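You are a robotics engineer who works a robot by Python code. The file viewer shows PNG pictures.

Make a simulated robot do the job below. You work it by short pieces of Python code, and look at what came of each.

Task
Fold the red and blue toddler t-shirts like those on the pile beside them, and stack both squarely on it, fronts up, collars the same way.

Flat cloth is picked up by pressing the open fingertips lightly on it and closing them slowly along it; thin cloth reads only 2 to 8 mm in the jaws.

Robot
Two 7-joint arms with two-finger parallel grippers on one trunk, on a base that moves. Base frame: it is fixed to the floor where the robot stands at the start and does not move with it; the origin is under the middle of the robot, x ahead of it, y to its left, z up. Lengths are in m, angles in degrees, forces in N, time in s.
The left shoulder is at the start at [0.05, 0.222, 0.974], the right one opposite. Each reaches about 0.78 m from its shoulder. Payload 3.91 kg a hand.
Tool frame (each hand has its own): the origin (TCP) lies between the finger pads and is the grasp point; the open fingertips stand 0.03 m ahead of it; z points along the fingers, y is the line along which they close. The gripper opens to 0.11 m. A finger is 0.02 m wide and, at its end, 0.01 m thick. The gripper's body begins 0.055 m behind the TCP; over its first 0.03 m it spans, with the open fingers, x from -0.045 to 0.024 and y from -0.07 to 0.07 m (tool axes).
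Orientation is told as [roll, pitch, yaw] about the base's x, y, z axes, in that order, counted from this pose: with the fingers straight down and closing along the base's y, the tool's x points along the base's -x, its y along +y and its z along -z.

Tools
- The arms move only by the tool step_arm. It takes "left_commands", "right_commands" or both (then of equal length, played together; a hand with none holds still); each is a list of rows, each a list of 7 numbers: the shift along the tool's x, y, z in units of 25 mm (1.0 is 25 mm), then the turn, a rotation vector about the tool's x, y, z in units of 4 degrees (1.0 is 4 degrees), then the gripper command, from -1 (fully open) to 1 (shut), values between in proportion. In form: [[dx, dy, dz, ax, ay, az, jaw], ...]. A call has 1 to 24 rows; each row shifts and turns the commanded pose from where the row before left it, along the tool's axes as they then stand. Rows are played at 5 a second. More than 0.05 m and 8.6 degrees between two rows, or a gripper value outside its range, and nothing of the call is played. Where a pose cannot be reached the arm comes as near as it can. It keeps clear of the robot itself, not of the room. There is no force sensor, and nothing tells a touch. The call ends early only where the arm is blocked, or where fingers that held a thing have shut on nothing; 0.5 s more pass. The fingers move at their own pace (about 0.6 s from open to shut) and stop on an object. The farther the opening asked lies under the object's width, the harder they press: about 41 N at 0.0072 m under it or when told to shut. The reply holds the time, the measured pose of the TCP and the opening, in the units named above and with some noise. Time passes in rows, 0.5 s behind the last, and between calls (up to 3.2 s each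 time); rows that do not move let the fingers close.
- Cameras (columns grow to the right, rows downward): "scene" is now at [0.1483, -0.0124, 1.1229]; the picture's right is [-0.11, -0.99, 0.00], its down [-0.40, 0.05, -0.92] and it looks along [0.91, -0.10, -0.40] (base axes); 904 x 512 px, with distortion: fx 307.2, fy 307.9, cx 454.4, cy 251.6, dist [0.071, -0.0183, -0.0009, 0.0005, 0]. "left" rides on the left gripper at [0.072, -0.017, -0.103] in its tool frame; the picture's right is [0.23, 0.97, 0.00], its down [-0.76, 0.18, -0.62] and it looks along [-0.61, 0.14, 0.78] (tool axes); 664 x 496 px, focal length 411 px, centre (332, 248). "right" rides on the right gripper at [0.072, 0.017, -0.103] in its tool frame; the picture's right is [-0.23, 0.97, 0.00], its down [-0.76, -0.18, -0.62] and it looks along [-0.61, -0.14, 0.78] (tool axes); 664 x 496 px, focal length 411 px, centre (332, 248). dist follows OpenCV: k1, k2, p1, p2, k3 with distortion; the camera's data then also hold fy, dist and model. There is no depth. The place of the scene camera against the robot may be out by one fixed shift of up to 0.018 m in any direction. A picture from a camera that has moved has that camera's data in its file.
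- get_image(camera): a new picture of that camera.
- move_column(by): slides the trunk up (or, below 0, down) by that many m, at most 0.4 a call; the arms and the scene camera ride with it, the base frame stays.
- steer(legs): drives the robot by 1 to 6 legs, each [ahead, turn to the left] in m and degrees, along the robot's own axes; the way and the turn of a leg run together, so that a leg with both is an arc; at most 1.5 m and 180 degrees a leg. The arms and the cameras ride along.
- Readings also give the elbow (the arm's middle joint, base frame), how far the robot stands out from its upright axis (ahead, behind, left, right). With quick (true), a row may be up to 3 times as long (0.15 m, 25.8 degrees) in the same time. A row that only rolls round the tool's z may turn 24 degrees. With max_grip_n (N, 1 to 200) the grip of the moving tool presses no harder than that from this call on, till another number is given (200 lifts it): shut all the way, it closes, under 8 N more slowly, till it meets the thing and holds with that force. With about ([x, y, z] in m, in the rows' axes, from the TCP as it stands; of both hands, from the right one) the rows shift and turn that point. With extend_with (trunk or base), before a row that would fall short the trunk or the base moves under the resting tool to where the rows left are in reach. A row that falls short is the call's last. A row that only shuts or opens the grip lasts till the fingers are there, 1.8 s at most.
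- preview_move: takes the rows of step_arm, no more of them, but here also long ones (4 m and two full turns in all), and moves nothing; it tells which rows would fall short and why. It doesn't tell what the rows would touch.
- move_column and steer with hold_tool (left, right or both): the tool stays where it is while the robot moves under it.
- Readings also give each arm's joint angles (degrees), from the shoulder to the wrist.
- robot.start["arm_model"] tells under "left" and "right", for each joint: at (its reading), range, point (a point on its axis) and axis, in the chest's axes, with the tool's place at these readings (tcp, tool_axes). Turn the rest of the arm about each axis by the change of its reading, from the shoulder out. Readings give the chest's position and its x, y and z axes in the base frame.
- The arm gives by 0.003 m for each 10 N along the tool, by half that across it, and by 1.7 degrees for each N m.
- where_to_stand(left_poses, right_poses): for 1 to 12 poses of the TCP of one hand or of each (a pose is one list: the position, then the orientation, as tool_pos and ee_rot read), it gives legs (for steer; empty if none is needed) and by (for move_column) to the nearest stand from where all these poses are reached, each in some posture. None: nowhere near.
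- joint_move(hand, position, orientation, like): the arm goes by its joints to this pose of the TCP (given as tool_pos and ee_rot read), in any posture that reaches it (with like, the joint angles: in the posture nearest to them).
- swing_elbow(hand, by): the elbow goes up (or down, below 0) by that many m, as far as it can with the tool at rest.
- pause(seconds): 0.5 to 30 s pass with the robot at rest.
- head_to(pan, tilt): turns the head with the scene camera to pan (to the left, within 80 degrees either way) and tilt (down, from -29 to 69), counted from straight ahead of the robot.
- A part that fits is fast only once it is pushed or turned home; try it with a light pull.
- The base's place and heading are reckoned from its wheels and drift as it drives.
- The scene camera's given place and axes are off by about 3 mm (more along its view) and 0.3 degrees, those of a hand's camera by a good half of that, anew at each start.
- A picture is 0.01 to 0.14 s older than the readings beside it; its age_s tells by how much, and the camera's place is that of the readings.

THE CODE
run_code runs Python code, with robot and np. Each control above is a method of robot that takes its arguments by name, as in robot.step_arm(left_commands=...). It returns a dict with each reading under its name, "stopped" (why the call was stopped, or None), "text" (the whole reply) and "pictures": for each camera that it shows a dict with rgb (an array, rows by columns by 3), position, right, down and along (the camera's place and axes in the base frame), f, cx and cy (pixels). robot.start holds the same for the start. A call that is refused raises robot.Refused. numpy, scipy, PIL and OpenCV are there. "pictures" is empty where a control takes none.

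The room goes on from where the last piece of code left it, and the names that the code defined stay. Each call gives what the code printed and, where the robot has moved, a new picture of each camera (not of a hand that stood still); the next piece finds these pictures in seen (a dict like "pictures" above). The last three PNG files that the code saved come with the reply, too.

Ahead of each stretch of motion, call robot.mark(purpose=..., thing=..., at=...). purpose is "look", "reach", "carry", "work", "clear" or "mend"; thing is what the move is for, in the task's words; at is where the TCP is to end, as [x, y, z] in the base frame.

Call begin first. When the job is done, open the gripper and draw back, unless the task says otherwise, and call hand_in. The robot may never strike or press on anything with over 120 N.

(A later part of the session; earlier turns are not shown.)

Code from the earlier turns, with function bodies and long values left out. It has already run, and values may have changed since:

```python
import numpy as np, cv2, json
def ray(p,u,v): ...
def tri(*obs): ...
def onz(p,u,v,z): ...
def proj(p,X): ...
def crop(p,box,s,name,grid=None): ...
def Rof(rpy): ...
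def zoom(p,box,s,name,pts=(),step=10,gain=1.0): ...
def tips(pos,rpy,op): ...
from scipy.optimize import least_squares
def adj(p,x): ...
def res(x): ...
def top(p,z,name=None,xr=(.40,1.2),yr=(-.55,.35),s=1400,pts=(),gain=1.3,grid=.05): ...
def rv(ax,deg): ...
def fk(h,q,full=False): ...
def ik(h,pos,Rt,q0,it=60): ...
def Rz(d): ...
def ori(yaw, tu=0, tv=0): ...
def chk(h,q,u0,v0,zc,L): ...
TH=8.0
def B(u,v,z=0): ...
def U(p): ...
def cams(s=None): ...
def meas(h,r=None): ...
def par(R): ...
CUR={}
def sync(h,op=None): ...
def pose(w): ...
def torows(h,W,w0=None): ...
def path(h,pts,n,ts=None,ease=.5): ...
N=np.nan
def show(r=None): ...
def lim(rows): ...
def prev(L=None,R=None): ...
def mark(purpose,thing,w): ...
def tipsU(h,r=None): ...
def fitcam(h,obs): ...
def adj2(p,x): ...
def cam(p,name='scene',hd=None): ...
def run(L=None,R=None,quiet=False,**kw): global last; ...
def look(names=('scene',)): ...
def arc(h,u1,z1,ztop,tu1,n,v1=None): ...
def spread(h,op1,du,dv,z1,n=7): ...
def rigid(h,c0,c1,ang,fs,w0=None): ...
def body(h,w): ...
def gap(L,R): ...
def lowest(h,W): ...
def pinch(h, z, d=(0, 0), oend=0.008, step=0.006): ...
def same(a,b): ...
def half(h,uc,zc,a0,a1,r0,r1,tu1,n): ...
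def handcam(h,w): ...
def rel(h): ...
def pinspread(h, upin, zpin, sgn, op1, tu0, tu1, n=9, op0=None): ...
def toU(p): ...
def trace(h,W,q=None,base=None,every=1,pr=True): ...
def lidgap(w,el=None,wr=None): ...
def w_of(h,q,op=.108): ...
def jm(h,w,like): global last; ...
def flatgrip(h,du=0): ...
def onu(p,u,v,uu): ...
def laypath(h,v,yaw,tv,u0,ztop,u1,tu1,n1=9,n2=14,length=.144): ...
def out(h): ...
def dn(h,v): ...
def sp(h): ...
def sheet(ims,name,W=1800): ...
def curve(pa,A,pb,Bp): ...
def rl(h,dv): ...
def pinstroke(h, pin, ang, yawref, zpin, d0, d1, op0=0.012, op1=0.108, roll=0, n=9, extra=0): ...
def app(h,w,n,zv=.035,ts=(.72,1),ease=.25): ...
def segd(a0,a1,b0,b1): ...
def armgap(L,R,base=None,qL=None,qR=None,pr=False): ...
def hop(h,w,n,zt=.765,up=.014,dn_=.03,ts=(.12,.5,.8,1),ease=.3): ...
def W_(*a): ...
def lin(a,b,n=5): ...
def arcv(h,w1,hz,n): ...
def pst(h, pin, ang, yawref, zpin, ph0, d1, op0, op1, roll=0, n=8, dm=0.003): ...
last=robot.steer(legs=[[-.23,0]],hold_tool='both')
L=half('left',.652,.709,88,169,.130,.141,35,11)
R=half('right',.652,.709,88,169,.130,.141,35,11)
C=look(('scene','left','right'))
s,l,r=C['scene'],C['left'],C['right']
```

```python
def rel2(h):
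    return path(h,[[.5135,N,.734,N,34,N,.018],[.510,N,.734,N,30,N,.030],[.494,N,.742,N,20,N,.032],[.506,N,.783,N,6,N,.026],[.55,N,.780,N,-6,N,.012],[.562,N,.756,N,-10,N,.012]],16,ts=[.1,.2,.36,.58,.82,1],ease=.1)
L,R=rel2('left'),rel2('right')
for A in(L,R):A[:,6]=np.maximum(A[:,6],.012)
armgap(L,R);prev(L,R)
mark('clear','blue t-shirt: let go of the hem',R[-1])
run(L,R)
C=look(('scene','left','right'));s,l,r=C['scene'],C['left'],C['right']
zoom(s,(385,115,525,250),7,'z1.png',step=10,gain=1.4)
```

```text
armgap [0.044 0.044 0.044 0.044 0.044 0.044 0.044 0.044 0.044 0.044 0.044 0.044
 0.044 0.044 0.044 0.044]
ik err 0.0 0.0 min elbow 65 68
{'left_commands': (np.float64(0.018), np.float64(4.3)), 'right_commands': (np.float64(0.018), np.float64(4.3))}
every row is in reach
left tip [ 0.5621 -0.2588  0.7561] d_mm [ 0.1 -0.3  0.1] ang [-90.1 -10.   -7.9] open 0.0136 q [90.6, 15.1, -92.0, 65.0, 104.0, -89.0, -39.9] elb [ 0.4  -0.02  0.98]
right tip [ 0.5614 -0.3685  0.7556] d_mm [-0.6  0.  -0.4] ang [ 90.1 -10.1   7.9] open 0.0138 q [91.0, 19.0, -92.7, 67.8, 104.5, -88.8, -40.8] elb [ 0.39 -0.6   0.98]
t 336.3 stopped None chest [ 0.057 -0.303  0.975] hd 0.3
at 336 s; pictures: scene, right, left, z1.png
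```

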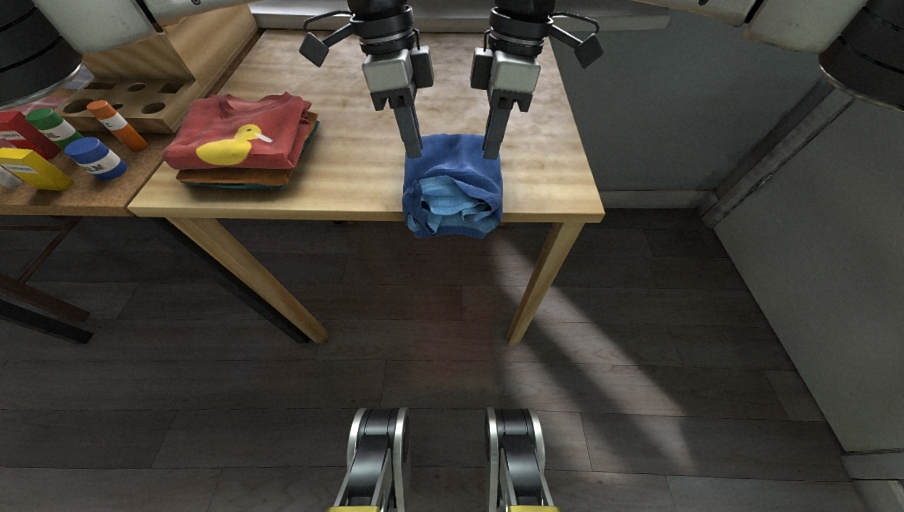

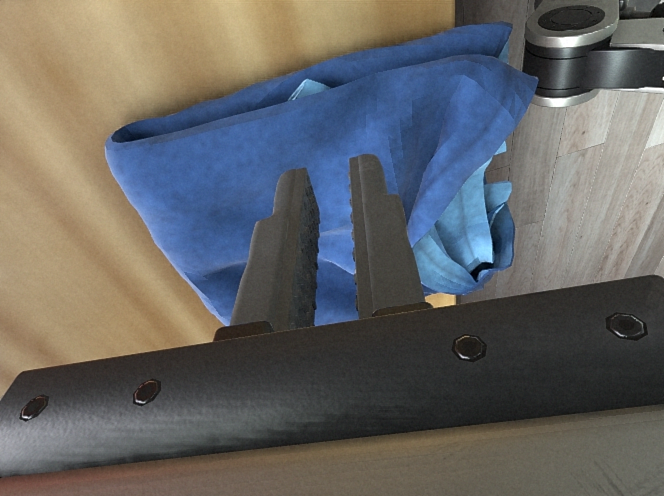

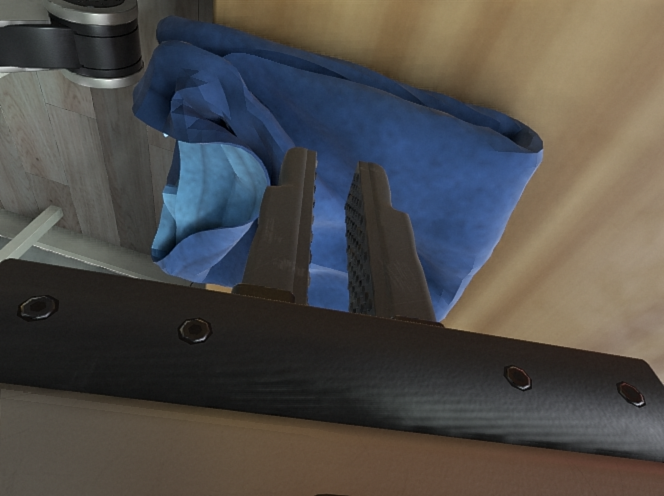

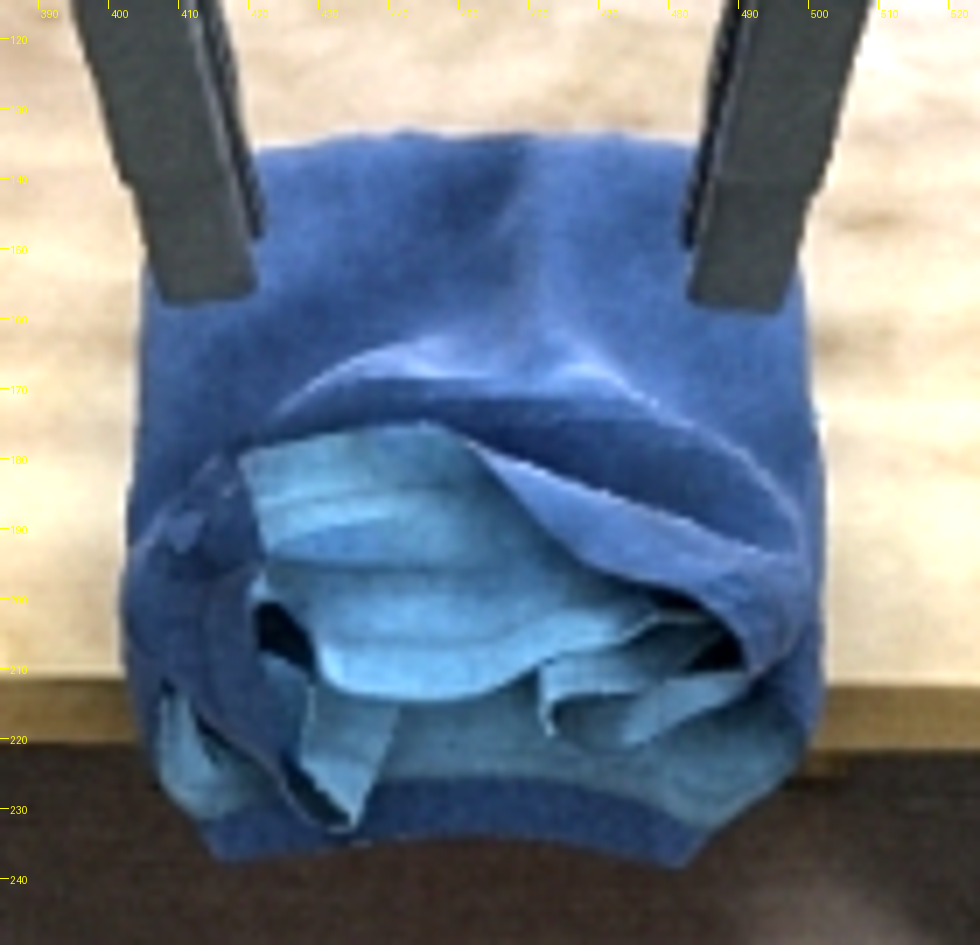

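```python
curve(s,[(419,179),(432,177),(446,175),(460,182),(475,188)],l,[(178,140),(220,142),(250,152),(266,172),(266,200),(252,222),(215,228),(180,243),(160,260)])
curve(s,[(430,168),(450,165),(470,168)],l,[(235,55),(262,100),(290,150),(300,220),(310,268),(350,275)])
print('fold',tri((s,412,139),(l,541,150)),onz(l,541,150,.725),onz(r,106,148,.725))
l0,LW=pst('left',(.574,-.272),180,-90,.7100,14,.004,.012,.108,roll=12,n=9,dm=.005)
r0,RW=pst('right',(.574,-.362),180,90,.7115,14,.004,.012,.108,roll=-12,n=9,dm=.005)
print(l0.round(3),r0.round(3),LW[-1].round(3));print(gap([l0,*LW],[r0,*RW]))
```

```text
(419, 179) [230. 145.] (array([ 0.5205, -0.2657,  0.7448]), [0.0, 0.0])
(432, 177) [266. 179.] (array([ 0.5342, -0.2834,  0.736 ]), [0.0001, 0.0001])
(446, 175) [251. 222.] (array([ 0.5316, -0.3047,  0.7424]), [0.0, 0.0])
(460, 182) [164. 257.] (array([ 0.4979, -0.3249,  0.7604]), [0.0, 0.0])
(475, 188) [160. 260.] (array([ 0.4913, -0.3436,  0.7524]), [0.0031, 0.0031])
(430, 168) [296. 189.] (array([ 0.5484, -0.2801,  0.7408]), [0.0001, 0.0001])
(450, 165) [305. 242.] (array([ 0.5574, -0.3103,  0.739 ]), [0.0001, 0.0001])
(470, 168) [316. 269.] (array([ 0.5661, -0.3416,  0.7254]), [0.0001, 0.0001])
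fold (array([ 0.6371, -0.2423,  0.7235]), [0.0028, 0.0028]) [ 0.6343 -0.239   0.725 ] [ 0.6355 -0.3943  0.725 ]
[ 5.6300e-01 -2.7200e-01  7.1400e-01 -9.0000e+01 -1.3137e+01 -1.2000e+01
  1.2000e-02] [ 5.6300e-01 -3.6200e-01  7.1600e-01  9.0000e+01 -1.3137e+01  1.2000e+01
  1.2000e-02] [  0.515  -0.272   0.714 -90.     -1.943 -12.      0.108]
[0.038 0.038 0.038 0.038 0.038 0.038 0.038 0.038 0.038 0.038 0.038 0.038]
at 336 s; pictures: none, as the robot has not moved
```

```python
l0,LW=pst('left',(.586,-.272),180,-90,.7100,14,.0035,.012,.108,roll=12,n=9,dm=.005)
r0,RW=pst('right',(.586,-.362),180,90,.7115,14,.0035,.012,.108,roll=-12,n=9,dm=.005)
LA=path('left',[[*l0[:2],.738,*l0[3:]],l0],7,ts=[.45,1],ease=.4);RA=path('right',[[*r0[:2],.738,*r0[3:]],r0],7,ts=[.45,1],ease=.4)
print(gap(LA,RA));mark('work','blue t-shirt: smooth the hem flat',RW[-1])
run(LA,RA)
dev={h:(meas(h)[0]+.03*meas(h)[1][:,2]-CUR[h][:3])[2] for h in CUR};print(dev)
if min(dev.values())>.0009 and max(dev.values())<.006:
    run(LW,RW)
C=look(('scene','left','right'));s,l,r=C['scene'],C['left'],C['right']
zoom(s,(385,115,525,250),7,'z1.png',step=10,gain=1.4)
```

```text
[0.042 0.039 0.038 0.038 0.038 0.038 0.038]
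left tip [ 0.5754 -0.2719  0.7158] d_mm [0.1 0.1 1.7] ang [-90.3 -13.2 -12. ] open 0.0118 q [84.8, 10.6, -90.6, 53.5, 104.5, -87.2, -47.0] elb [ 0.4  -0.05  0.95]
right tip [ 0.5751 -0.3614  0.7172] d_mm [-0.2  0.6  1.5] ang [ 90.1 -13.2  11.8] open 0.0108 q [85.3, 15.5, -91.4, 57.4, 105.2, -87.2, -47.7] elb [ 0.4  -0.58  0.95]
t 338.2 stopped None chest [ 0.056 -0.303  0.975] hd 0.3
{'left': np.float64(0.0016597765865001834), 'right': np.float64(0.0015392930199596977)}
left tip [ 0.5266 -0.2722  0.7143] d_mm [-0.4 -0.2  0.9] ang [-90.   -1.4 -12.1] open 0.1084 q [87.0, 23.7, -94.4, 87.1, 94.4, -74.1, -27.8] elb [0.39 0.02 0.96]
right tip [ 0.5269 -0.3623  0.7157] d_mm [-0.1 -0.3  0.8] ang [90.1 -1.4 11.7] open 0.1076 q [87.8, 28.5, -95.1, 89.7, 95.1, -74.2, -29.7] elb [ 0.38 -0.65  0.96]
t 340.6 stopped None chest [ 0.056 -0.303  0.975] hd 0.3
at 341 s; pictures: scene, right, left, z1.png
```

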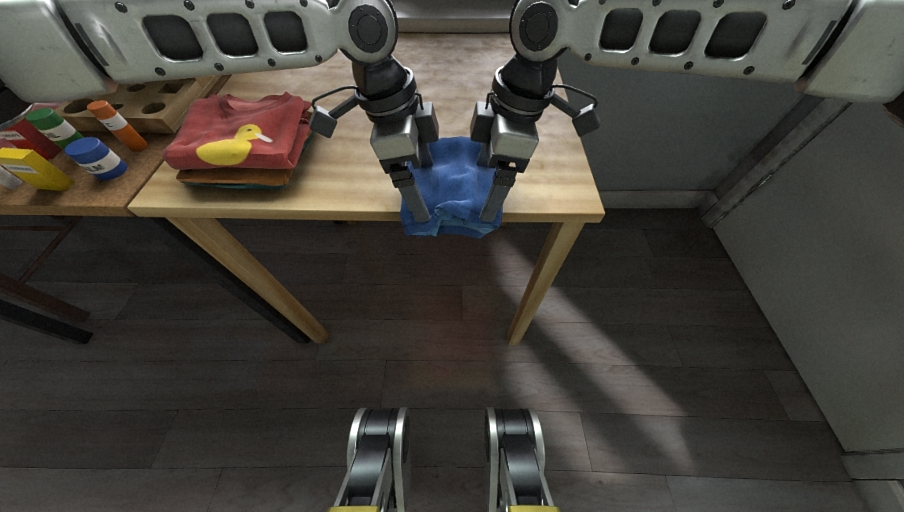

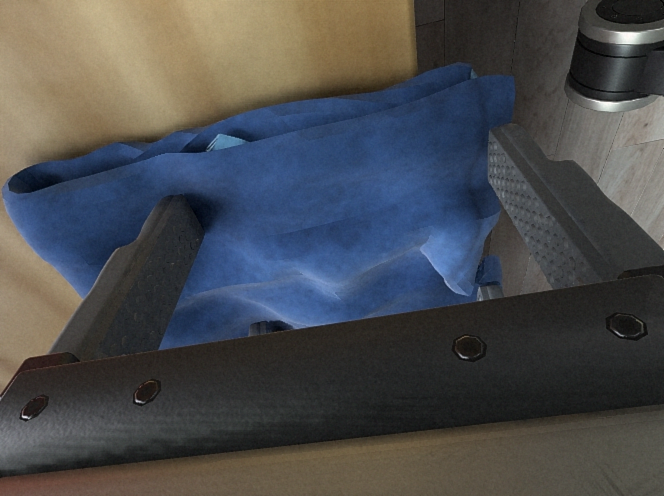

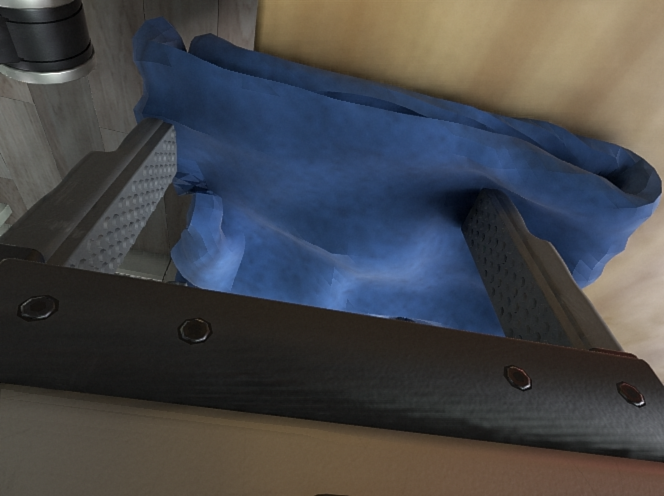

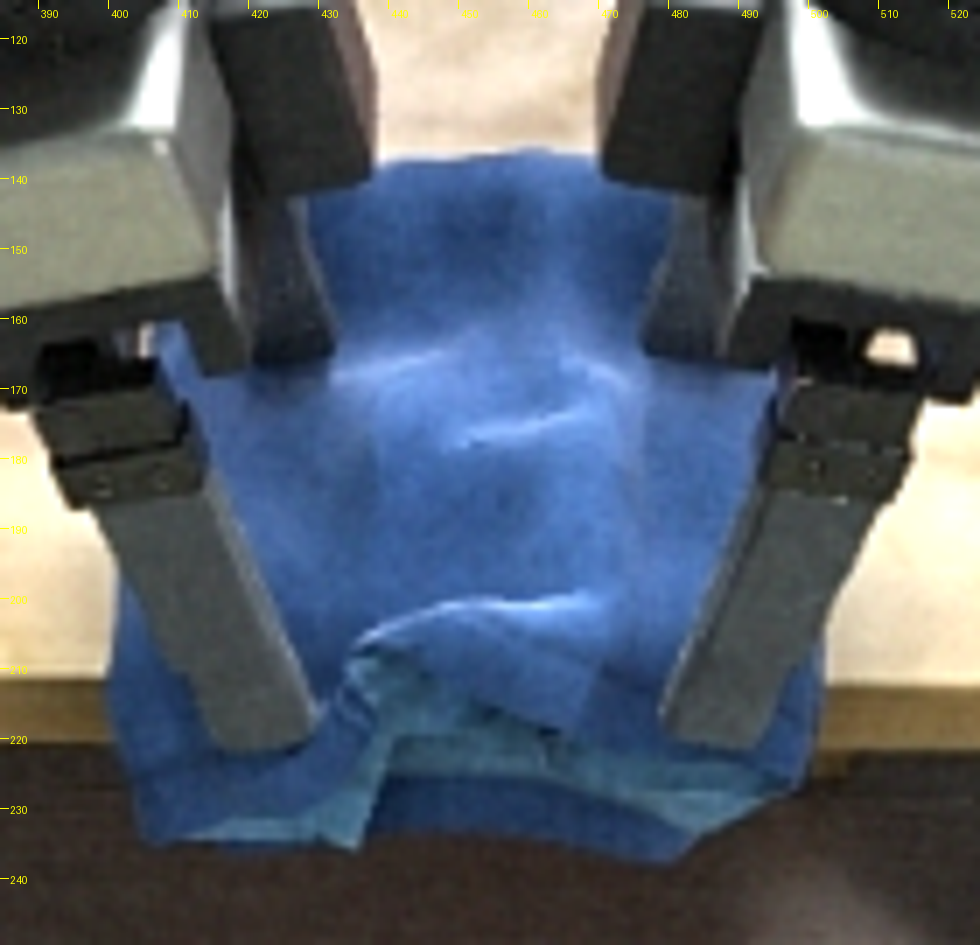

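```python
print('edge L',[onz(l,*p,.7017) for p in[(259,5),(255,45)]],'edge R',[onz(r,*p,.7017) for p in[(414,5),(417,65)]])
print('hem corner L',tri((l,160,20),(s,404,233)),'hem corner R',tri((r,513,78),(s,498,226)))
print('sides',[onz(l,*p,.712) for p in[(260,55),(430,98),(600,142),(660,185)]],[onz(r,*p,.712) for p in[(415,78),(250,108),(100,147),(5,190)]])
vL,vR=-.255,-.371
def fa(h,v,yaw,tv):
    t0=CUR[h][5]
    return path(h,[[.524,N,.742,N,2,N,N],[.476,v,.756,N,24,t0+(tv-t0)*.4,N],[.442,v,.727,N,51,t0+(tv-t0)*.85,N],[.446,v,.703,N,62,tv,.106],[.481,v,.704,N,62,tv,.095]],19,ts=[.13,.38,.64,.8,1],ease=.15)
LA=fa('left',vL,-90,6);RA=fa('right',vR,90,13)
a,b=armgap(LA,RA);prev(LA,RA);print(a[-1][0].round(0),b[-1][0].round(0))
for w in LA[::2]:
    p,R=pose(w);print([(p+R@[0,sy*(w[6]/2+.005),.03])[[0,2]].round(3) for sy in(-1,1)])
```

```text
edge L [array([ 0.4947, -0.226 ,  0.7017]), array([ 0.4945, -0.2374,  0.7017])] edge R [array([ 0.4906, -0.41  ,  0.7017]), array([ 0.4909, -0.3924,  0.7017])]
hem corner L (array([ 0.4628, -0.242 ,  0.6919]), [0.0001, 0.0001]) hem corner R (array([ 0.4629, -0.3817,  0.7069]), [0.0015, 0.0015])
sides [array([ 0.4977, -0.2348,  0.712 ]), array([ 0.5485, -0.2347,  0.712 ]), array([ 0.6055, -0.235 ,  0.712 ]), array([ 0.6363, -0.2445,  0.712 ])] [array([ 0.4934, -0.3942,  0.712 ]), array([ 0.5435, -0.3976,  0.712 ]), array([ 0.5945, -0.3971,  0.712 ]), array([ 0.636 , -0.3901,  0.712 ])]
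armgap [0.038 0.038 0.038 0.041 0.046 0.051 0.052 0.05  0.047 0.044 0.041 0.039
 0.036 0.034 0.033 0.033 0.033 0.033 0.033]
ik err 0.0 0.0008 min elbow 88 91
{'left_commands': (np.float64(0.017), np.float64(6.6)), 'right_commands': (np.float64(0.016), np.float64(6.3))}
every row is in reach
[  86.    9. -124.  123.   19. -106.   39.] [ 36.  41. -78. 133. -16. -76.  -9.]
[array([0.468, 0.727]), array([0.586, 0.725])]
[array([0.464, 0.741]), array([0.582, 0.746])]
[array([0.447, 0.741]), array([0.563, 0.763])]
[array([0.425, 0.734]), array([0.534, 0.778])]
[array([0.411, 0.718]), array([0.509, 0.783])]
[array([0.403, 0.692]), array([0.486, 0.777])]
[array([0.41 , 0.668]), array([0.475, 0.766])]
[array([0.419, 0.652]), array([0.473, 0.754])]
[array([0.433, 0.654]), array([0.485, 0.752])]
[array([0.456, 0.658]), array([0.506, 0.75 ])]
at 341 s; pictures: scene
```

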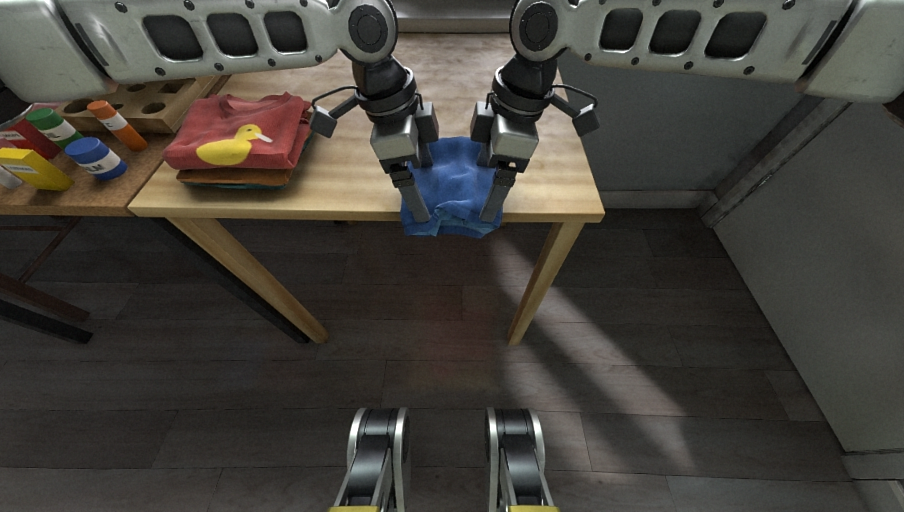

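```python
LA=fa('left',-.256,-90,6);RA=fa('right',-.372,90,13)
mark('reach','folded blue t-shirt: collar end',RA[-1])
run(LA,RA)
C=look(('scene','left','right'));s,l,r=C['scene'],C['left'],C['right']
```

```text
left tip [ 0.4816 -0.2562  0.7039] d_mm [ 0.6 -0.2 -0.1] ang [-89.9  62.2   6. ] open 0.0952 q [88.5, 7.0, -126.5, 122.4, 21.2, -104.8, 42.3] elb [ 0.4  -0.06  0.95]
right tip [ 0.4804 -0.3721  0.7046] d_mm [-0.6 -0.1  0.6] ang [90.1 61.9 13. ] open 0.0948 q [77.2, 35.8, -120.4, 133.1, -8.5, -82.9, 24.0] elb [ 0.35 -0.68  0.91]
t 345.7 stopped None chest [ 0.057 -0.303  0.974] hd 0.3
at 346 s; pictures: scene, right, left
```

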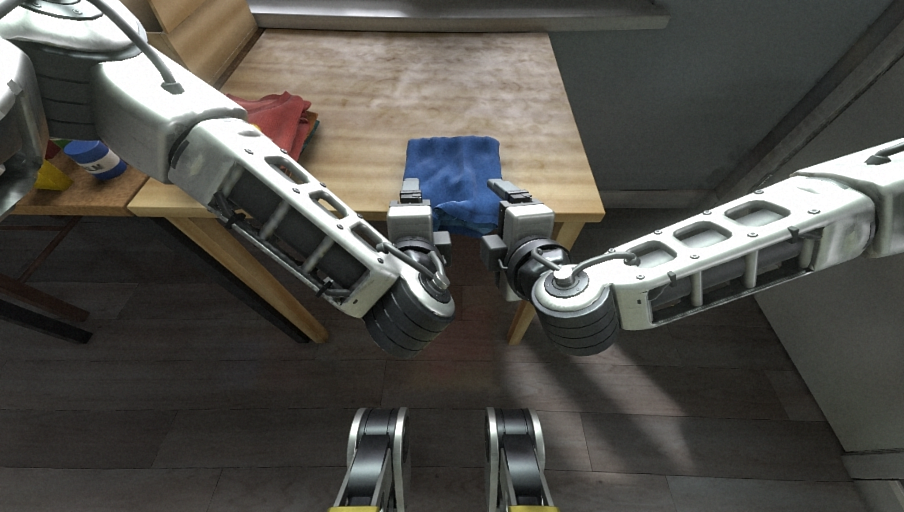

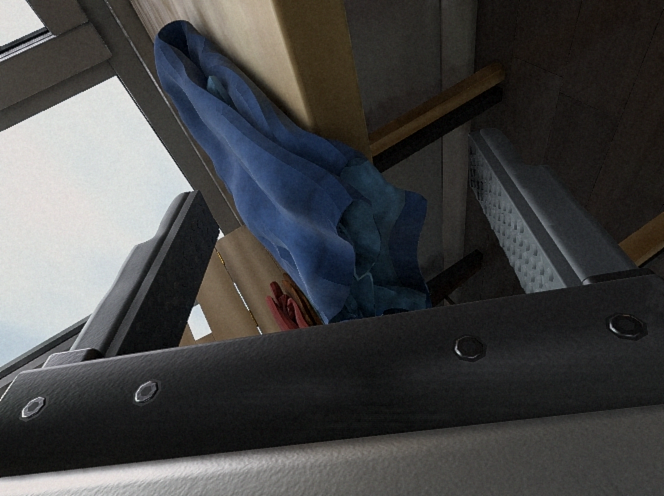

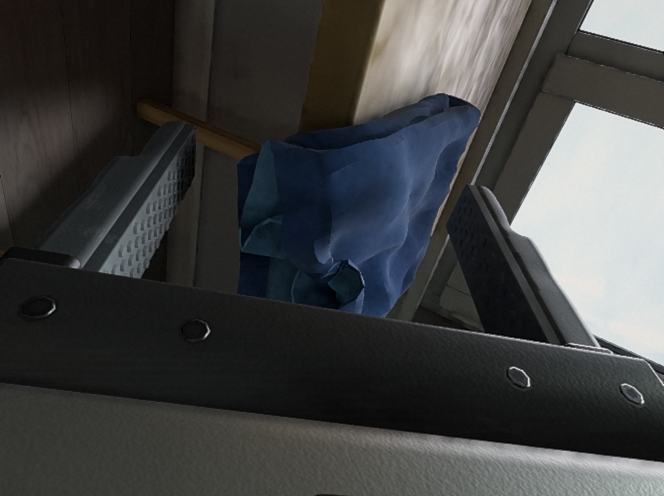

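```python
sheet([zoom(l,(120,70,520,340),2.3,None,step=20,gain=2.4),zoom(r,(130,0,540,340),2.2,None,step=20,gain=2.8)],'z1.png')
print('L collar tip',tri((l,240,157),(s,417,237)),'R collar tip',tri((r,427,198),(s,481,238)),'R shoulder',tri((r,364,158),(s,499,222)))
```

```text
L collar tip (array([ 0.4712, -0.258 ,  0.6715]), [0.0011, 0.0011]) R collar tip (array([ 0.4647, -0.3579,  0.6752]), [0.0007, 0.0007]) R shoulder (array([ 0.4772, -0.3828,  0.6941]), [0.0037, 0.0037])
at 346 s; pictures: z1.png
```

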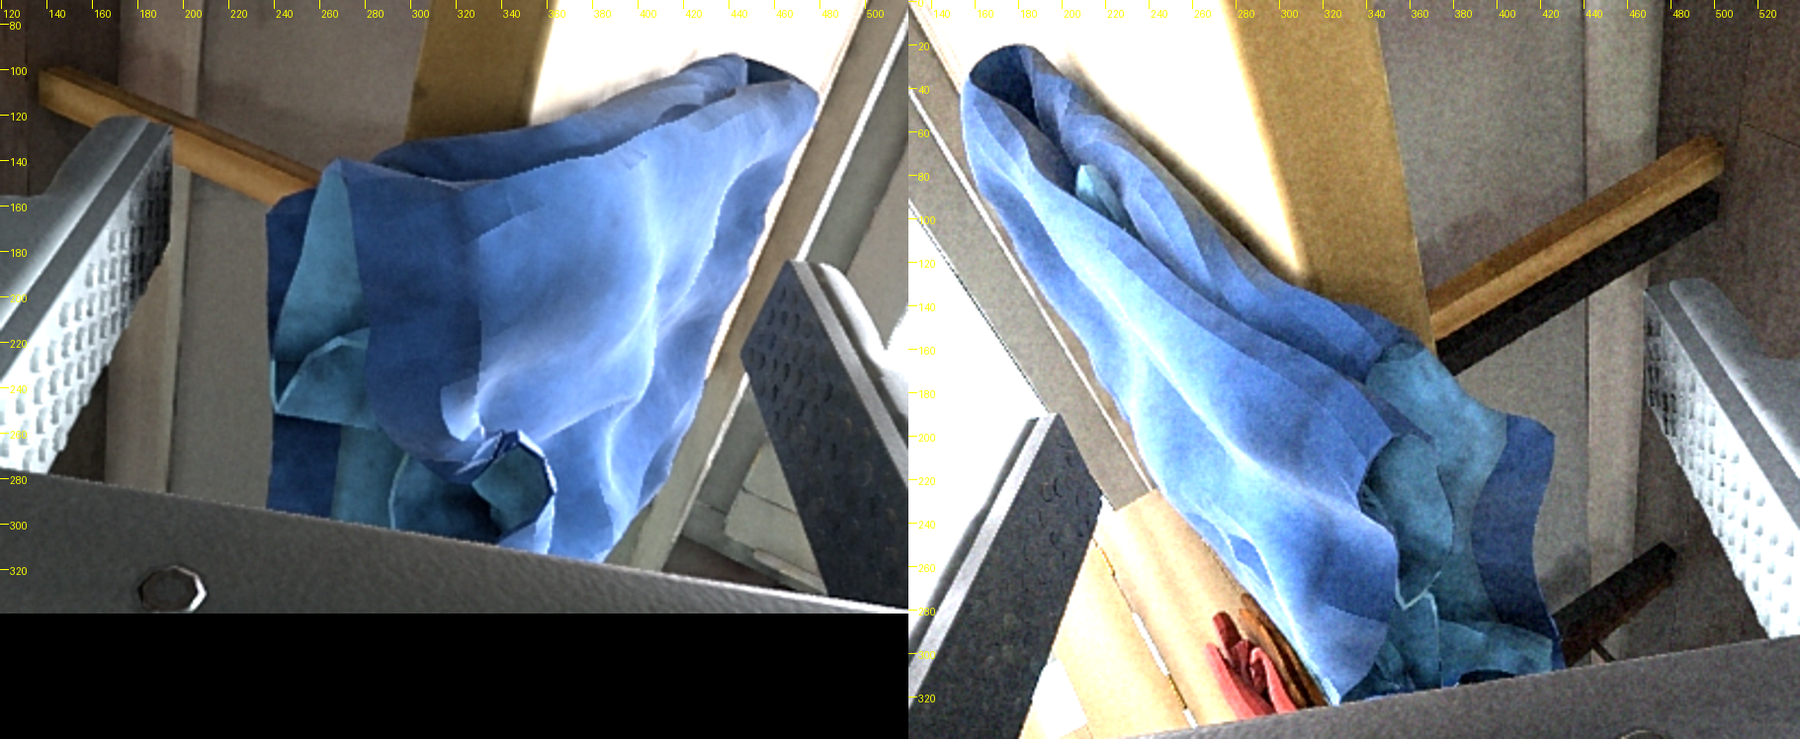

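```python
def scoop(h,du):
    W=path(h,[[.506+du,N,.704,N,N,N,.095],[.493+du,N,.7115,N,N,N,.085],[.4825+du,N,.716,N,N,N,.066],[.488+du,N,.7195,N,N,N,.044],[.488+du,N,.7186,N,N,N,.024]],14,ts=[.22,.4,.58,.8,1],ease=0)
    W[1:,6]=W[:-1,6].copy();return W
L,R=scoop('left',0),scoop('right',-.002)
print(gap(L,R).min());prev(L,R)
mark('reach','folded blue t-shirt: grip the collar end flat',R[-1])
run(L,R)
C=look(('scene','left','right'));s,l,r=C['scene'],C['left'],C['right']
sheet([zoom(l,(180,70,520,340),2.7,None,step=20,gain=2.4),zoom(r,(150,40,500,340),2.5,None,step=20,gain=2.8)],'z1.png')
```

```text
0.033
{'left_commands': (np.float64(0.013), np.float64(0.0)), 'right_commands': (np.float64(0.012), np.float64(0.0))}
every row is in reach
left tip [ 0.4876 -0.2558  0.7184] d_mm [-0.4  0.2 -0.2] ang [-89.9  62.2   5.9] open 0.0314 q [90.3, 8.4, -124.6, 123.4, 22.5, -104.1, 40.4] elb [ 0.4  -0.05  0.96]
right tip [ 0.4847 -0.3717  0.7187] d_mm [-1.3  0.3  0.1] ang [90.2 61.8 13.1] open 0.0312 q [79.7, 36.3, -119.3, 134.3, -5.5, -82.4, 23.3] elb [ 0.35 -0.69  0.92]
t 353.7 stopped None chest [ 0.057 -0.303  0.974] hd 0.3
at 354 s; pictures: scene, right, left, z1.png
```

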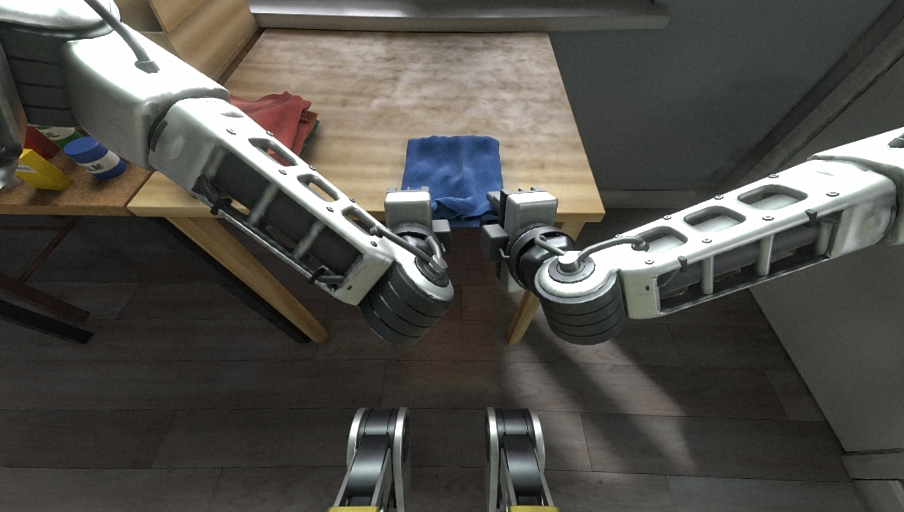

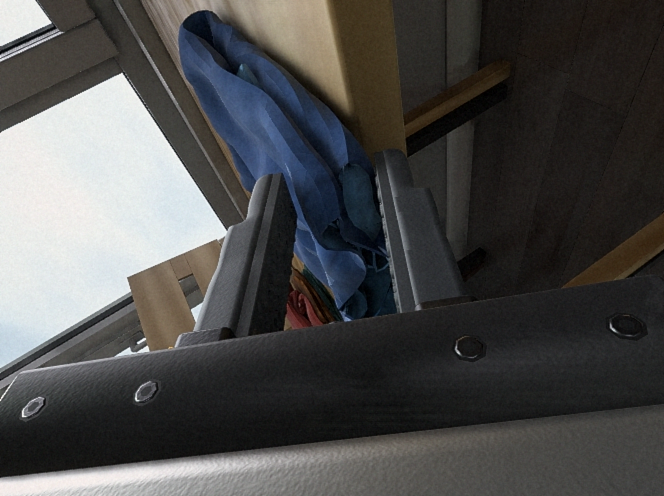

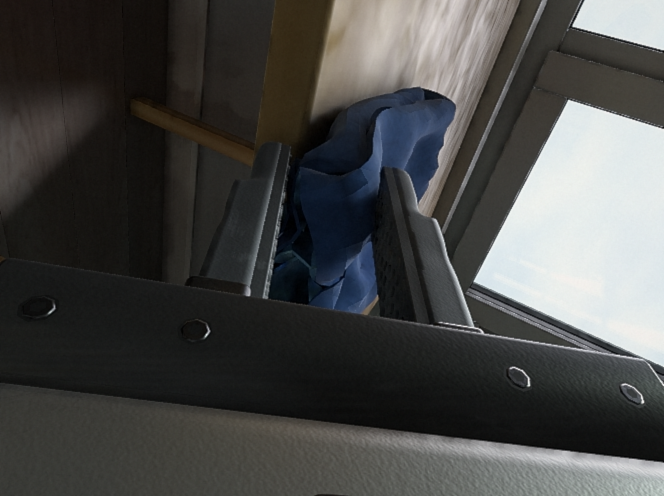

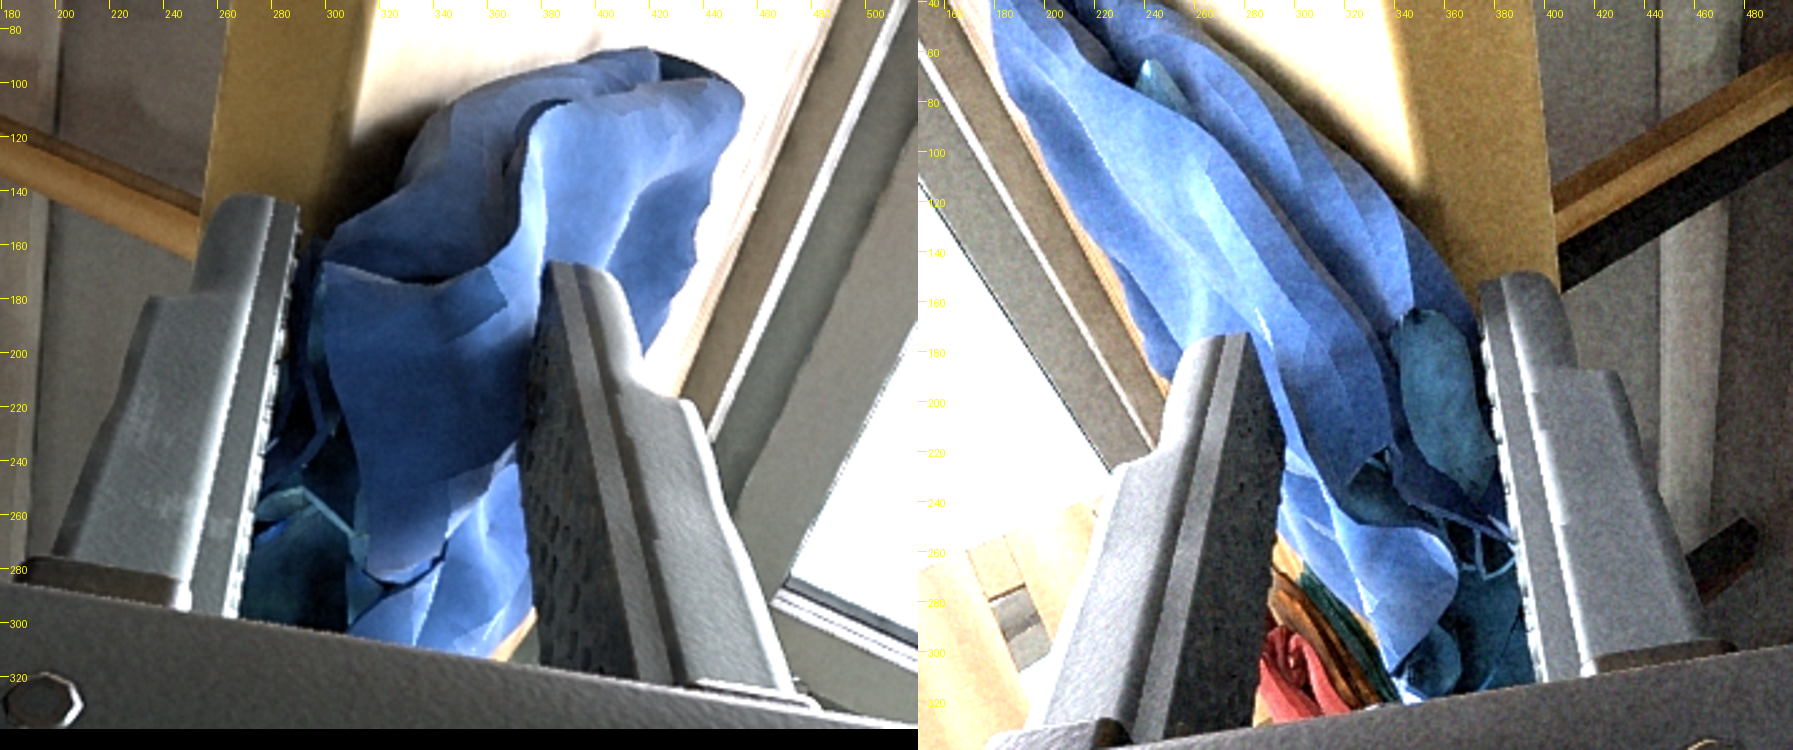

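```python
def onv(p,u,v,vv):
    o,d=ray(p,u,v);return (o+d*(vv-o[1])/d[1]).round(4)
print('top layer edge',[onv(l,*p,vv)[[0,2]] for p,vv in[((299,167),-.242),((335,174),-.241),((365,165),-.24),((373,135),-.237),((380,110),-.236),((420,100),-.237),((455,105),-.243)]])
print('bottom edge',[onv(l,*p,vv)[[0,2]] for p,vv in[((299,165),-.243),((322,140),-.237),((335,118),-.235),((360,98),-.235),((415,87),-.238)]])
print('collar',[onv(l,*p,vv)[[0,2]] for p,vv in[((283,245),-.265),((298,228),-.26),((293,175),-.25)]])
print('finger tips',onv(l,290,145,-.246)[[0,2]],onv(l,380,167,-.246)[[0,2]])
print('right',[onv(r,*p,vv)[[0,2]] for p,vv in[((347,165),-.387),((338,218),-.382),((385,255),-.36),((375,150),-.382)]])
zoom(s,(385,115,525,250),7,'z1.png',step=10,gain=1.4)
```

```text
top layer edge [array([0.4562, 0.7211]), array([0.4589, 0.7309]), array([0.4711, 0.7347]), array([0.4923, 0.7281]), array([0.5254, 0.7179]), array([0.5805, 0.7203]), array([0.6374, 0.7301])]
bottom edge [array([0.4597, 0.7193]), array([0.4691, 0.7204]), array([0.4884, 0.7149]), array([0.5294, 0.7068]), array([0.6218, 0.7058])]
collar [array([0.4519, 0.7231]), array([0.4559, 0.7248]), array([0.4668, 0.7144])]
finger tips [0.4789 0.7052] [0.491 0.734]
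right [array([0.4739, 0.7148]), array([0.4612, 0.7273]), array([0.4555, 0.7172]), array([0.4788, 0.7014])]
at 354 s; pictures: z1.png
```

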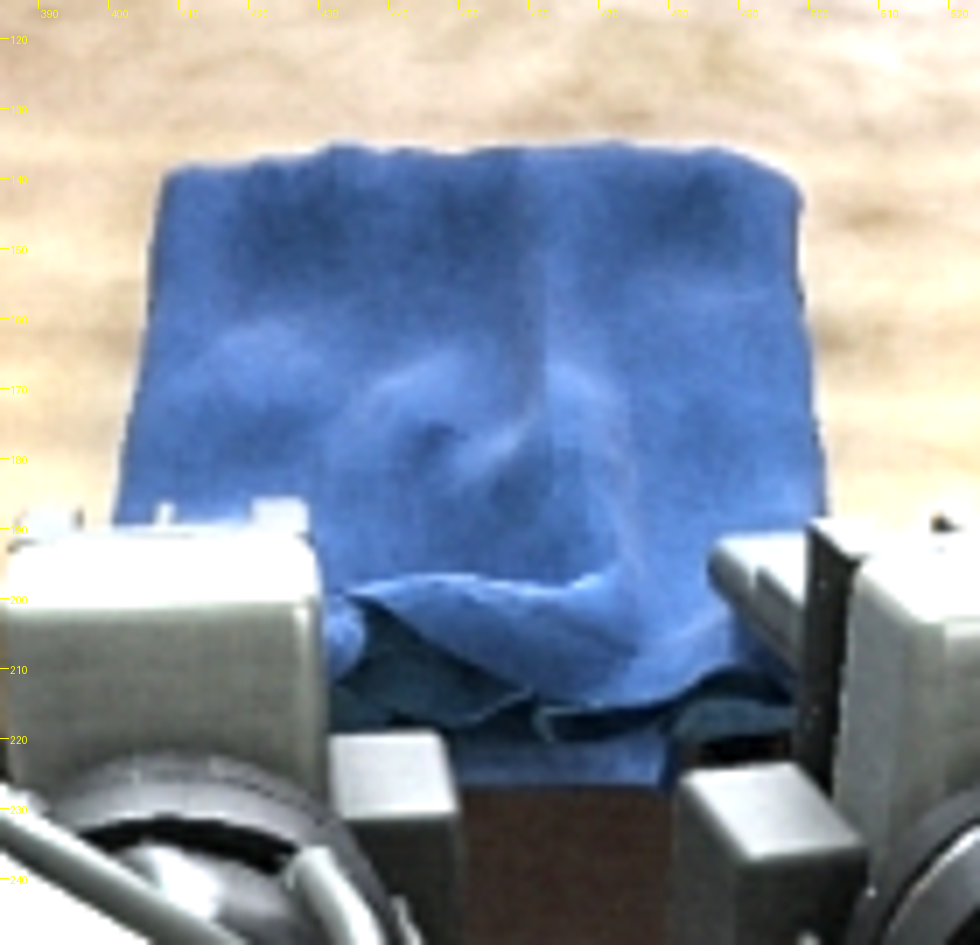

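```python
def shut(h):
    w=CUR[h].copy();W=[]
    for o in(.024,.017,0,0):
        x=w.copy();x[6]=o;W.append(x)
    return np.array(W)
run(shut('left'),shut('right'))
def liftp(h,n=20):return path(h,[[.505,N,.78,N,48,N,0],[.515,N,.86,N,25,N,0],[.48,N,.925,N,10,N,0],[.38,N,.945,N,0,N,0]],n,ts=[.24,.5,.73,1],ease=.4)
L,R=liftp('left'),liftp('right')
armgap(L,R);prev(L,R)
C=look(('left','right'));l,r=C['left'],C['right']
sheet([zoom(l,(220,70,480,340),3,None,step=20,gain=2.4),zoom(r,(200,70,460,340),3,None,step=20,gain=2.8)],'z1.png')
```

```text
left tip [ 0.4876 -0.2558  0.7185] d_mm [-0.4  0.2 -0.1] ang [-89.9  62.2   5.9] open 0.0076 q [90.3, 8.4, -124.6, 123.5, 22.5, -104.1, 40.4] elb [ 0.4  -0.05  0.96]
right tip [ 0.4854 -0.3715  0.7188] d_mm [-0.6  0.5  0.2] ang [90.1 61.8 13.2] open 0.005 q [79.7, 36.4, -119.2, 134.2, -5.5, -82.2, 23.2] elb [ 0.35 -0.69  0.92]
t 364.5 stopped None chest [ 0.057 -0.303  0.974] hd 0.3
armgap [0.033 0.033 0.033 0.033 0.033 0.033 0.033 0.033 0.033 0.033 0.033 0.033
 0.033 0.033 0.033 0.033 0.033 0.033 0.033 0.033]
ik err 0.0 0.0 min elbow 95 105
{'left_commands': (np.float64(0.021), np.float64(5.6)), 'right_commands': (np.float64(0.021), np.float64(5.6))}
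every row is in reach
at 365 s; pictures: scene, right, left, z1.png
```

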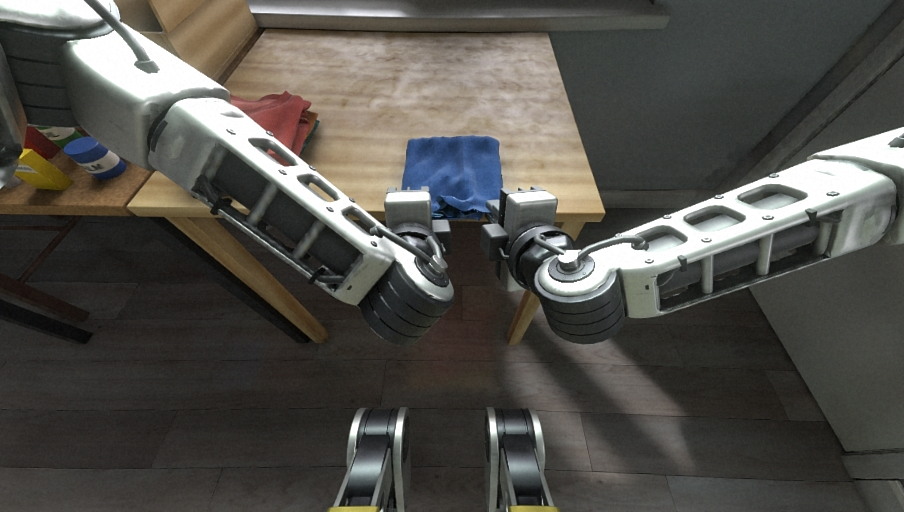

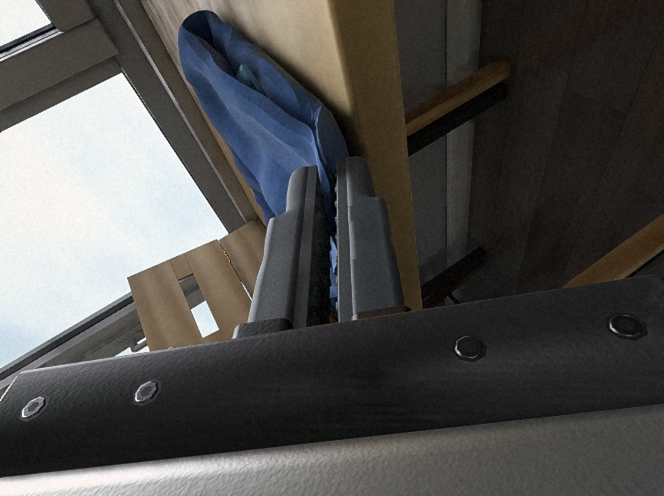

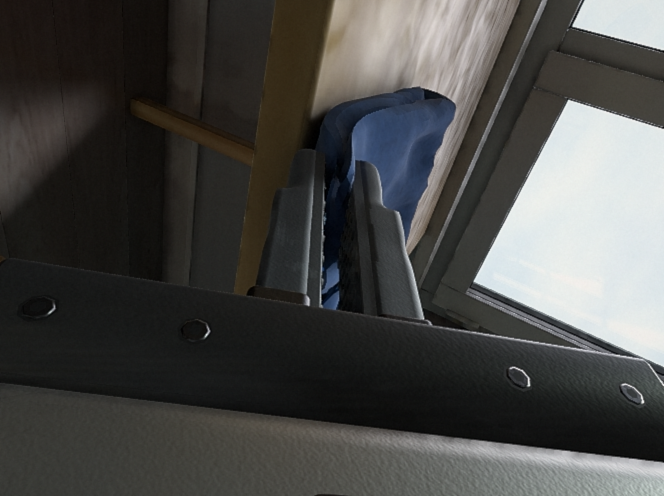

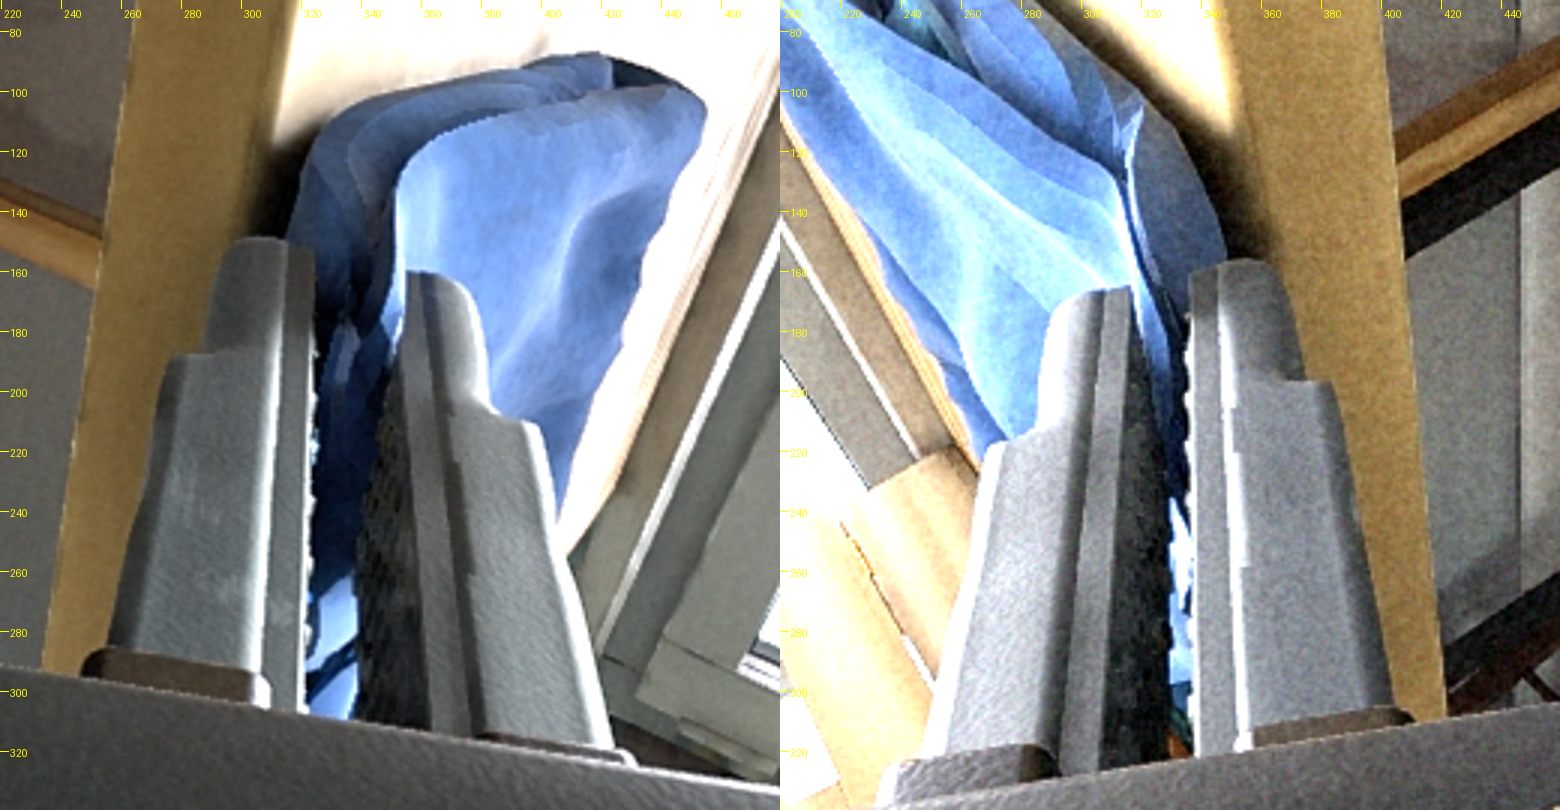

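```python
mark('carry','folded blue t-shirt: to the pile',[.67,-.04,.78,90,-25,13,0])
run(L,R)
C=look(('scene','left','right'));s,l,r=C['scene'],C['left'],C['right']
def legs2(p0,h0,p1,h1):
    def f(x):
        p=np.array(p0,float);h=h0
        for d,t in((x[0],x[1]),(x[0],h1-h0-x[1])):
            a=np.radians(t);c=d*np.sinc(a/2/np.pi);p=p+c*np.array([np.cos(np.radians(h)+a/2),np.sin(np.radians(h)+a/2)]);h+=t
        return p-p1
    x=least_squares(f,[.13,40]).x;return [[float(x[0]),float(x[1])],[float(x[0]),float(h1-h0-x[1])]]
ch=U(last['chest position']);LG=legs2(ch[:2],last['robot x, y, heading'][2]-TH,np.array([.262,-.162]),13);print(LG)
```

```text
left tip [ 0.3798 -0.2554  0.9449] d_mm [-0.2  0.6 -0.1] ang [-90.    0.2   5.9] open 0.0072 q [121.9, 20.7, -86.8, 105.5, 122.3, -101.3, -3.0] elb [0.35 0.01 1.13]
right tip [ 0.3787 -0.3721  0.9447] d_mm [-1.3 -0.1 -0.3] ang [90.   0.1 12.9] open 0.005 q [119.4, 39.0, -84.3, 116.0, 123.5, -88.0, -8.5] elb [ 0.32 -0.7   1.1 ]
t 369.0 stopped None chest [ 0.057 -0.303  0.974] hd 0.3
[[0.1298237441664248, 62.123628425864894], [0.1298237441664248, -49.42362842586489]]
at 370 s; pictures: scene, right, left
```

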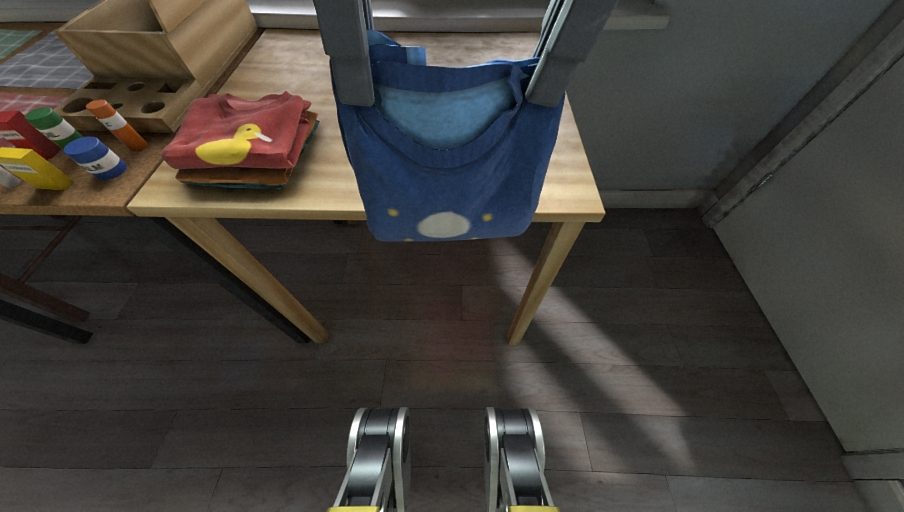

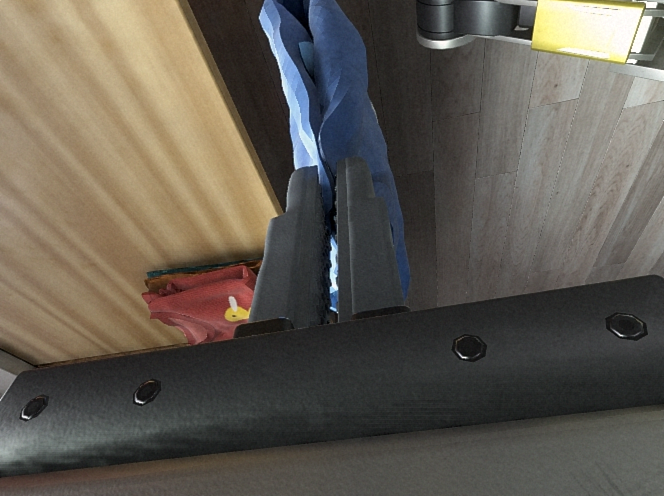

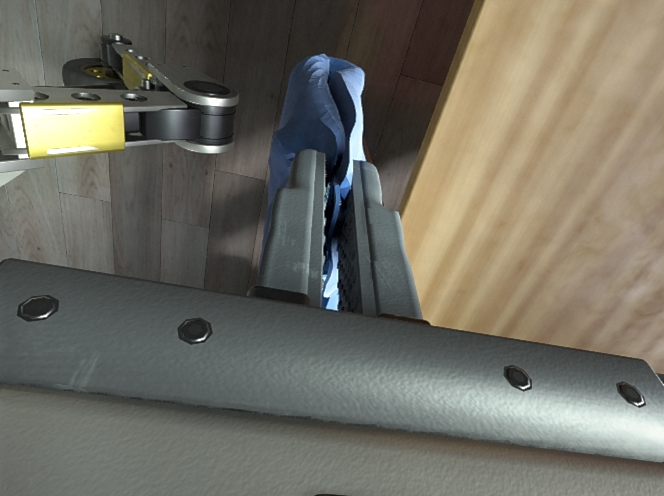

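```python
print('bottom L',tri((s,377,240),(l,322,56)),'bottom R',onu(s,521,234,.385),onu(s,450,240,.38))
print('sides',[onu(s,*p,.378) for p in[(338,115),(352,170),(367,220),(562,115),(547,170),(533,218)]])
s_before=s
last=robot.steer(legs=LG);print(last['text'].split('\n')[0]);sync('left');sync('right');show()
C=look(('scene','left','right'));s,l,r=C['scene'],C['left'],C['right']
```

```text
bottom L (array([ 0.3738, -0.2365,  0.7949]), [0.0002, 0.0002]) bottom R [ 0.385  -0.3896  0.7909] [ 0.38   -0.313   0.7868]
sides [array([ 0.378 , -0.2394,  0.9321]), array([ 0.378 , -0.2353,  0.8849]), array([ 0.378 , -0.2321,  0.8225]), array([ 0.378 , -0.3908,  0.932 ]), array([ 0.378 , -0.3928,  0.885 ]), array([ 0.378 , -0.3942,  0.8257])]
time_s: 375.3
left tip [ 0.5649 -0.0494  0.9445] d_mm [0. 0. 0.] ang [-77.7  -1.2   5.8] open 0.007 q [121.8, 20.7, -86.8, 105.3, 122.3, -101.3, -3.1] elb [0.48 0.2  1.12]
right tip [ 0.5888 -0.1634  0.9447] d_mm [0. 0. 0.] ang [102.4  -2.6  12.6] open 0.0048 q [119.2, 38.9, -84.2, 115.8, 123.3, -88.1, -8.5] elb [ 0.6  -0.49  1.1 ]
t 375.3 stopped None chest [ 0.259 -0.164  0.974] hd 12.1
at 378 s; pictures: scene, right, left
```

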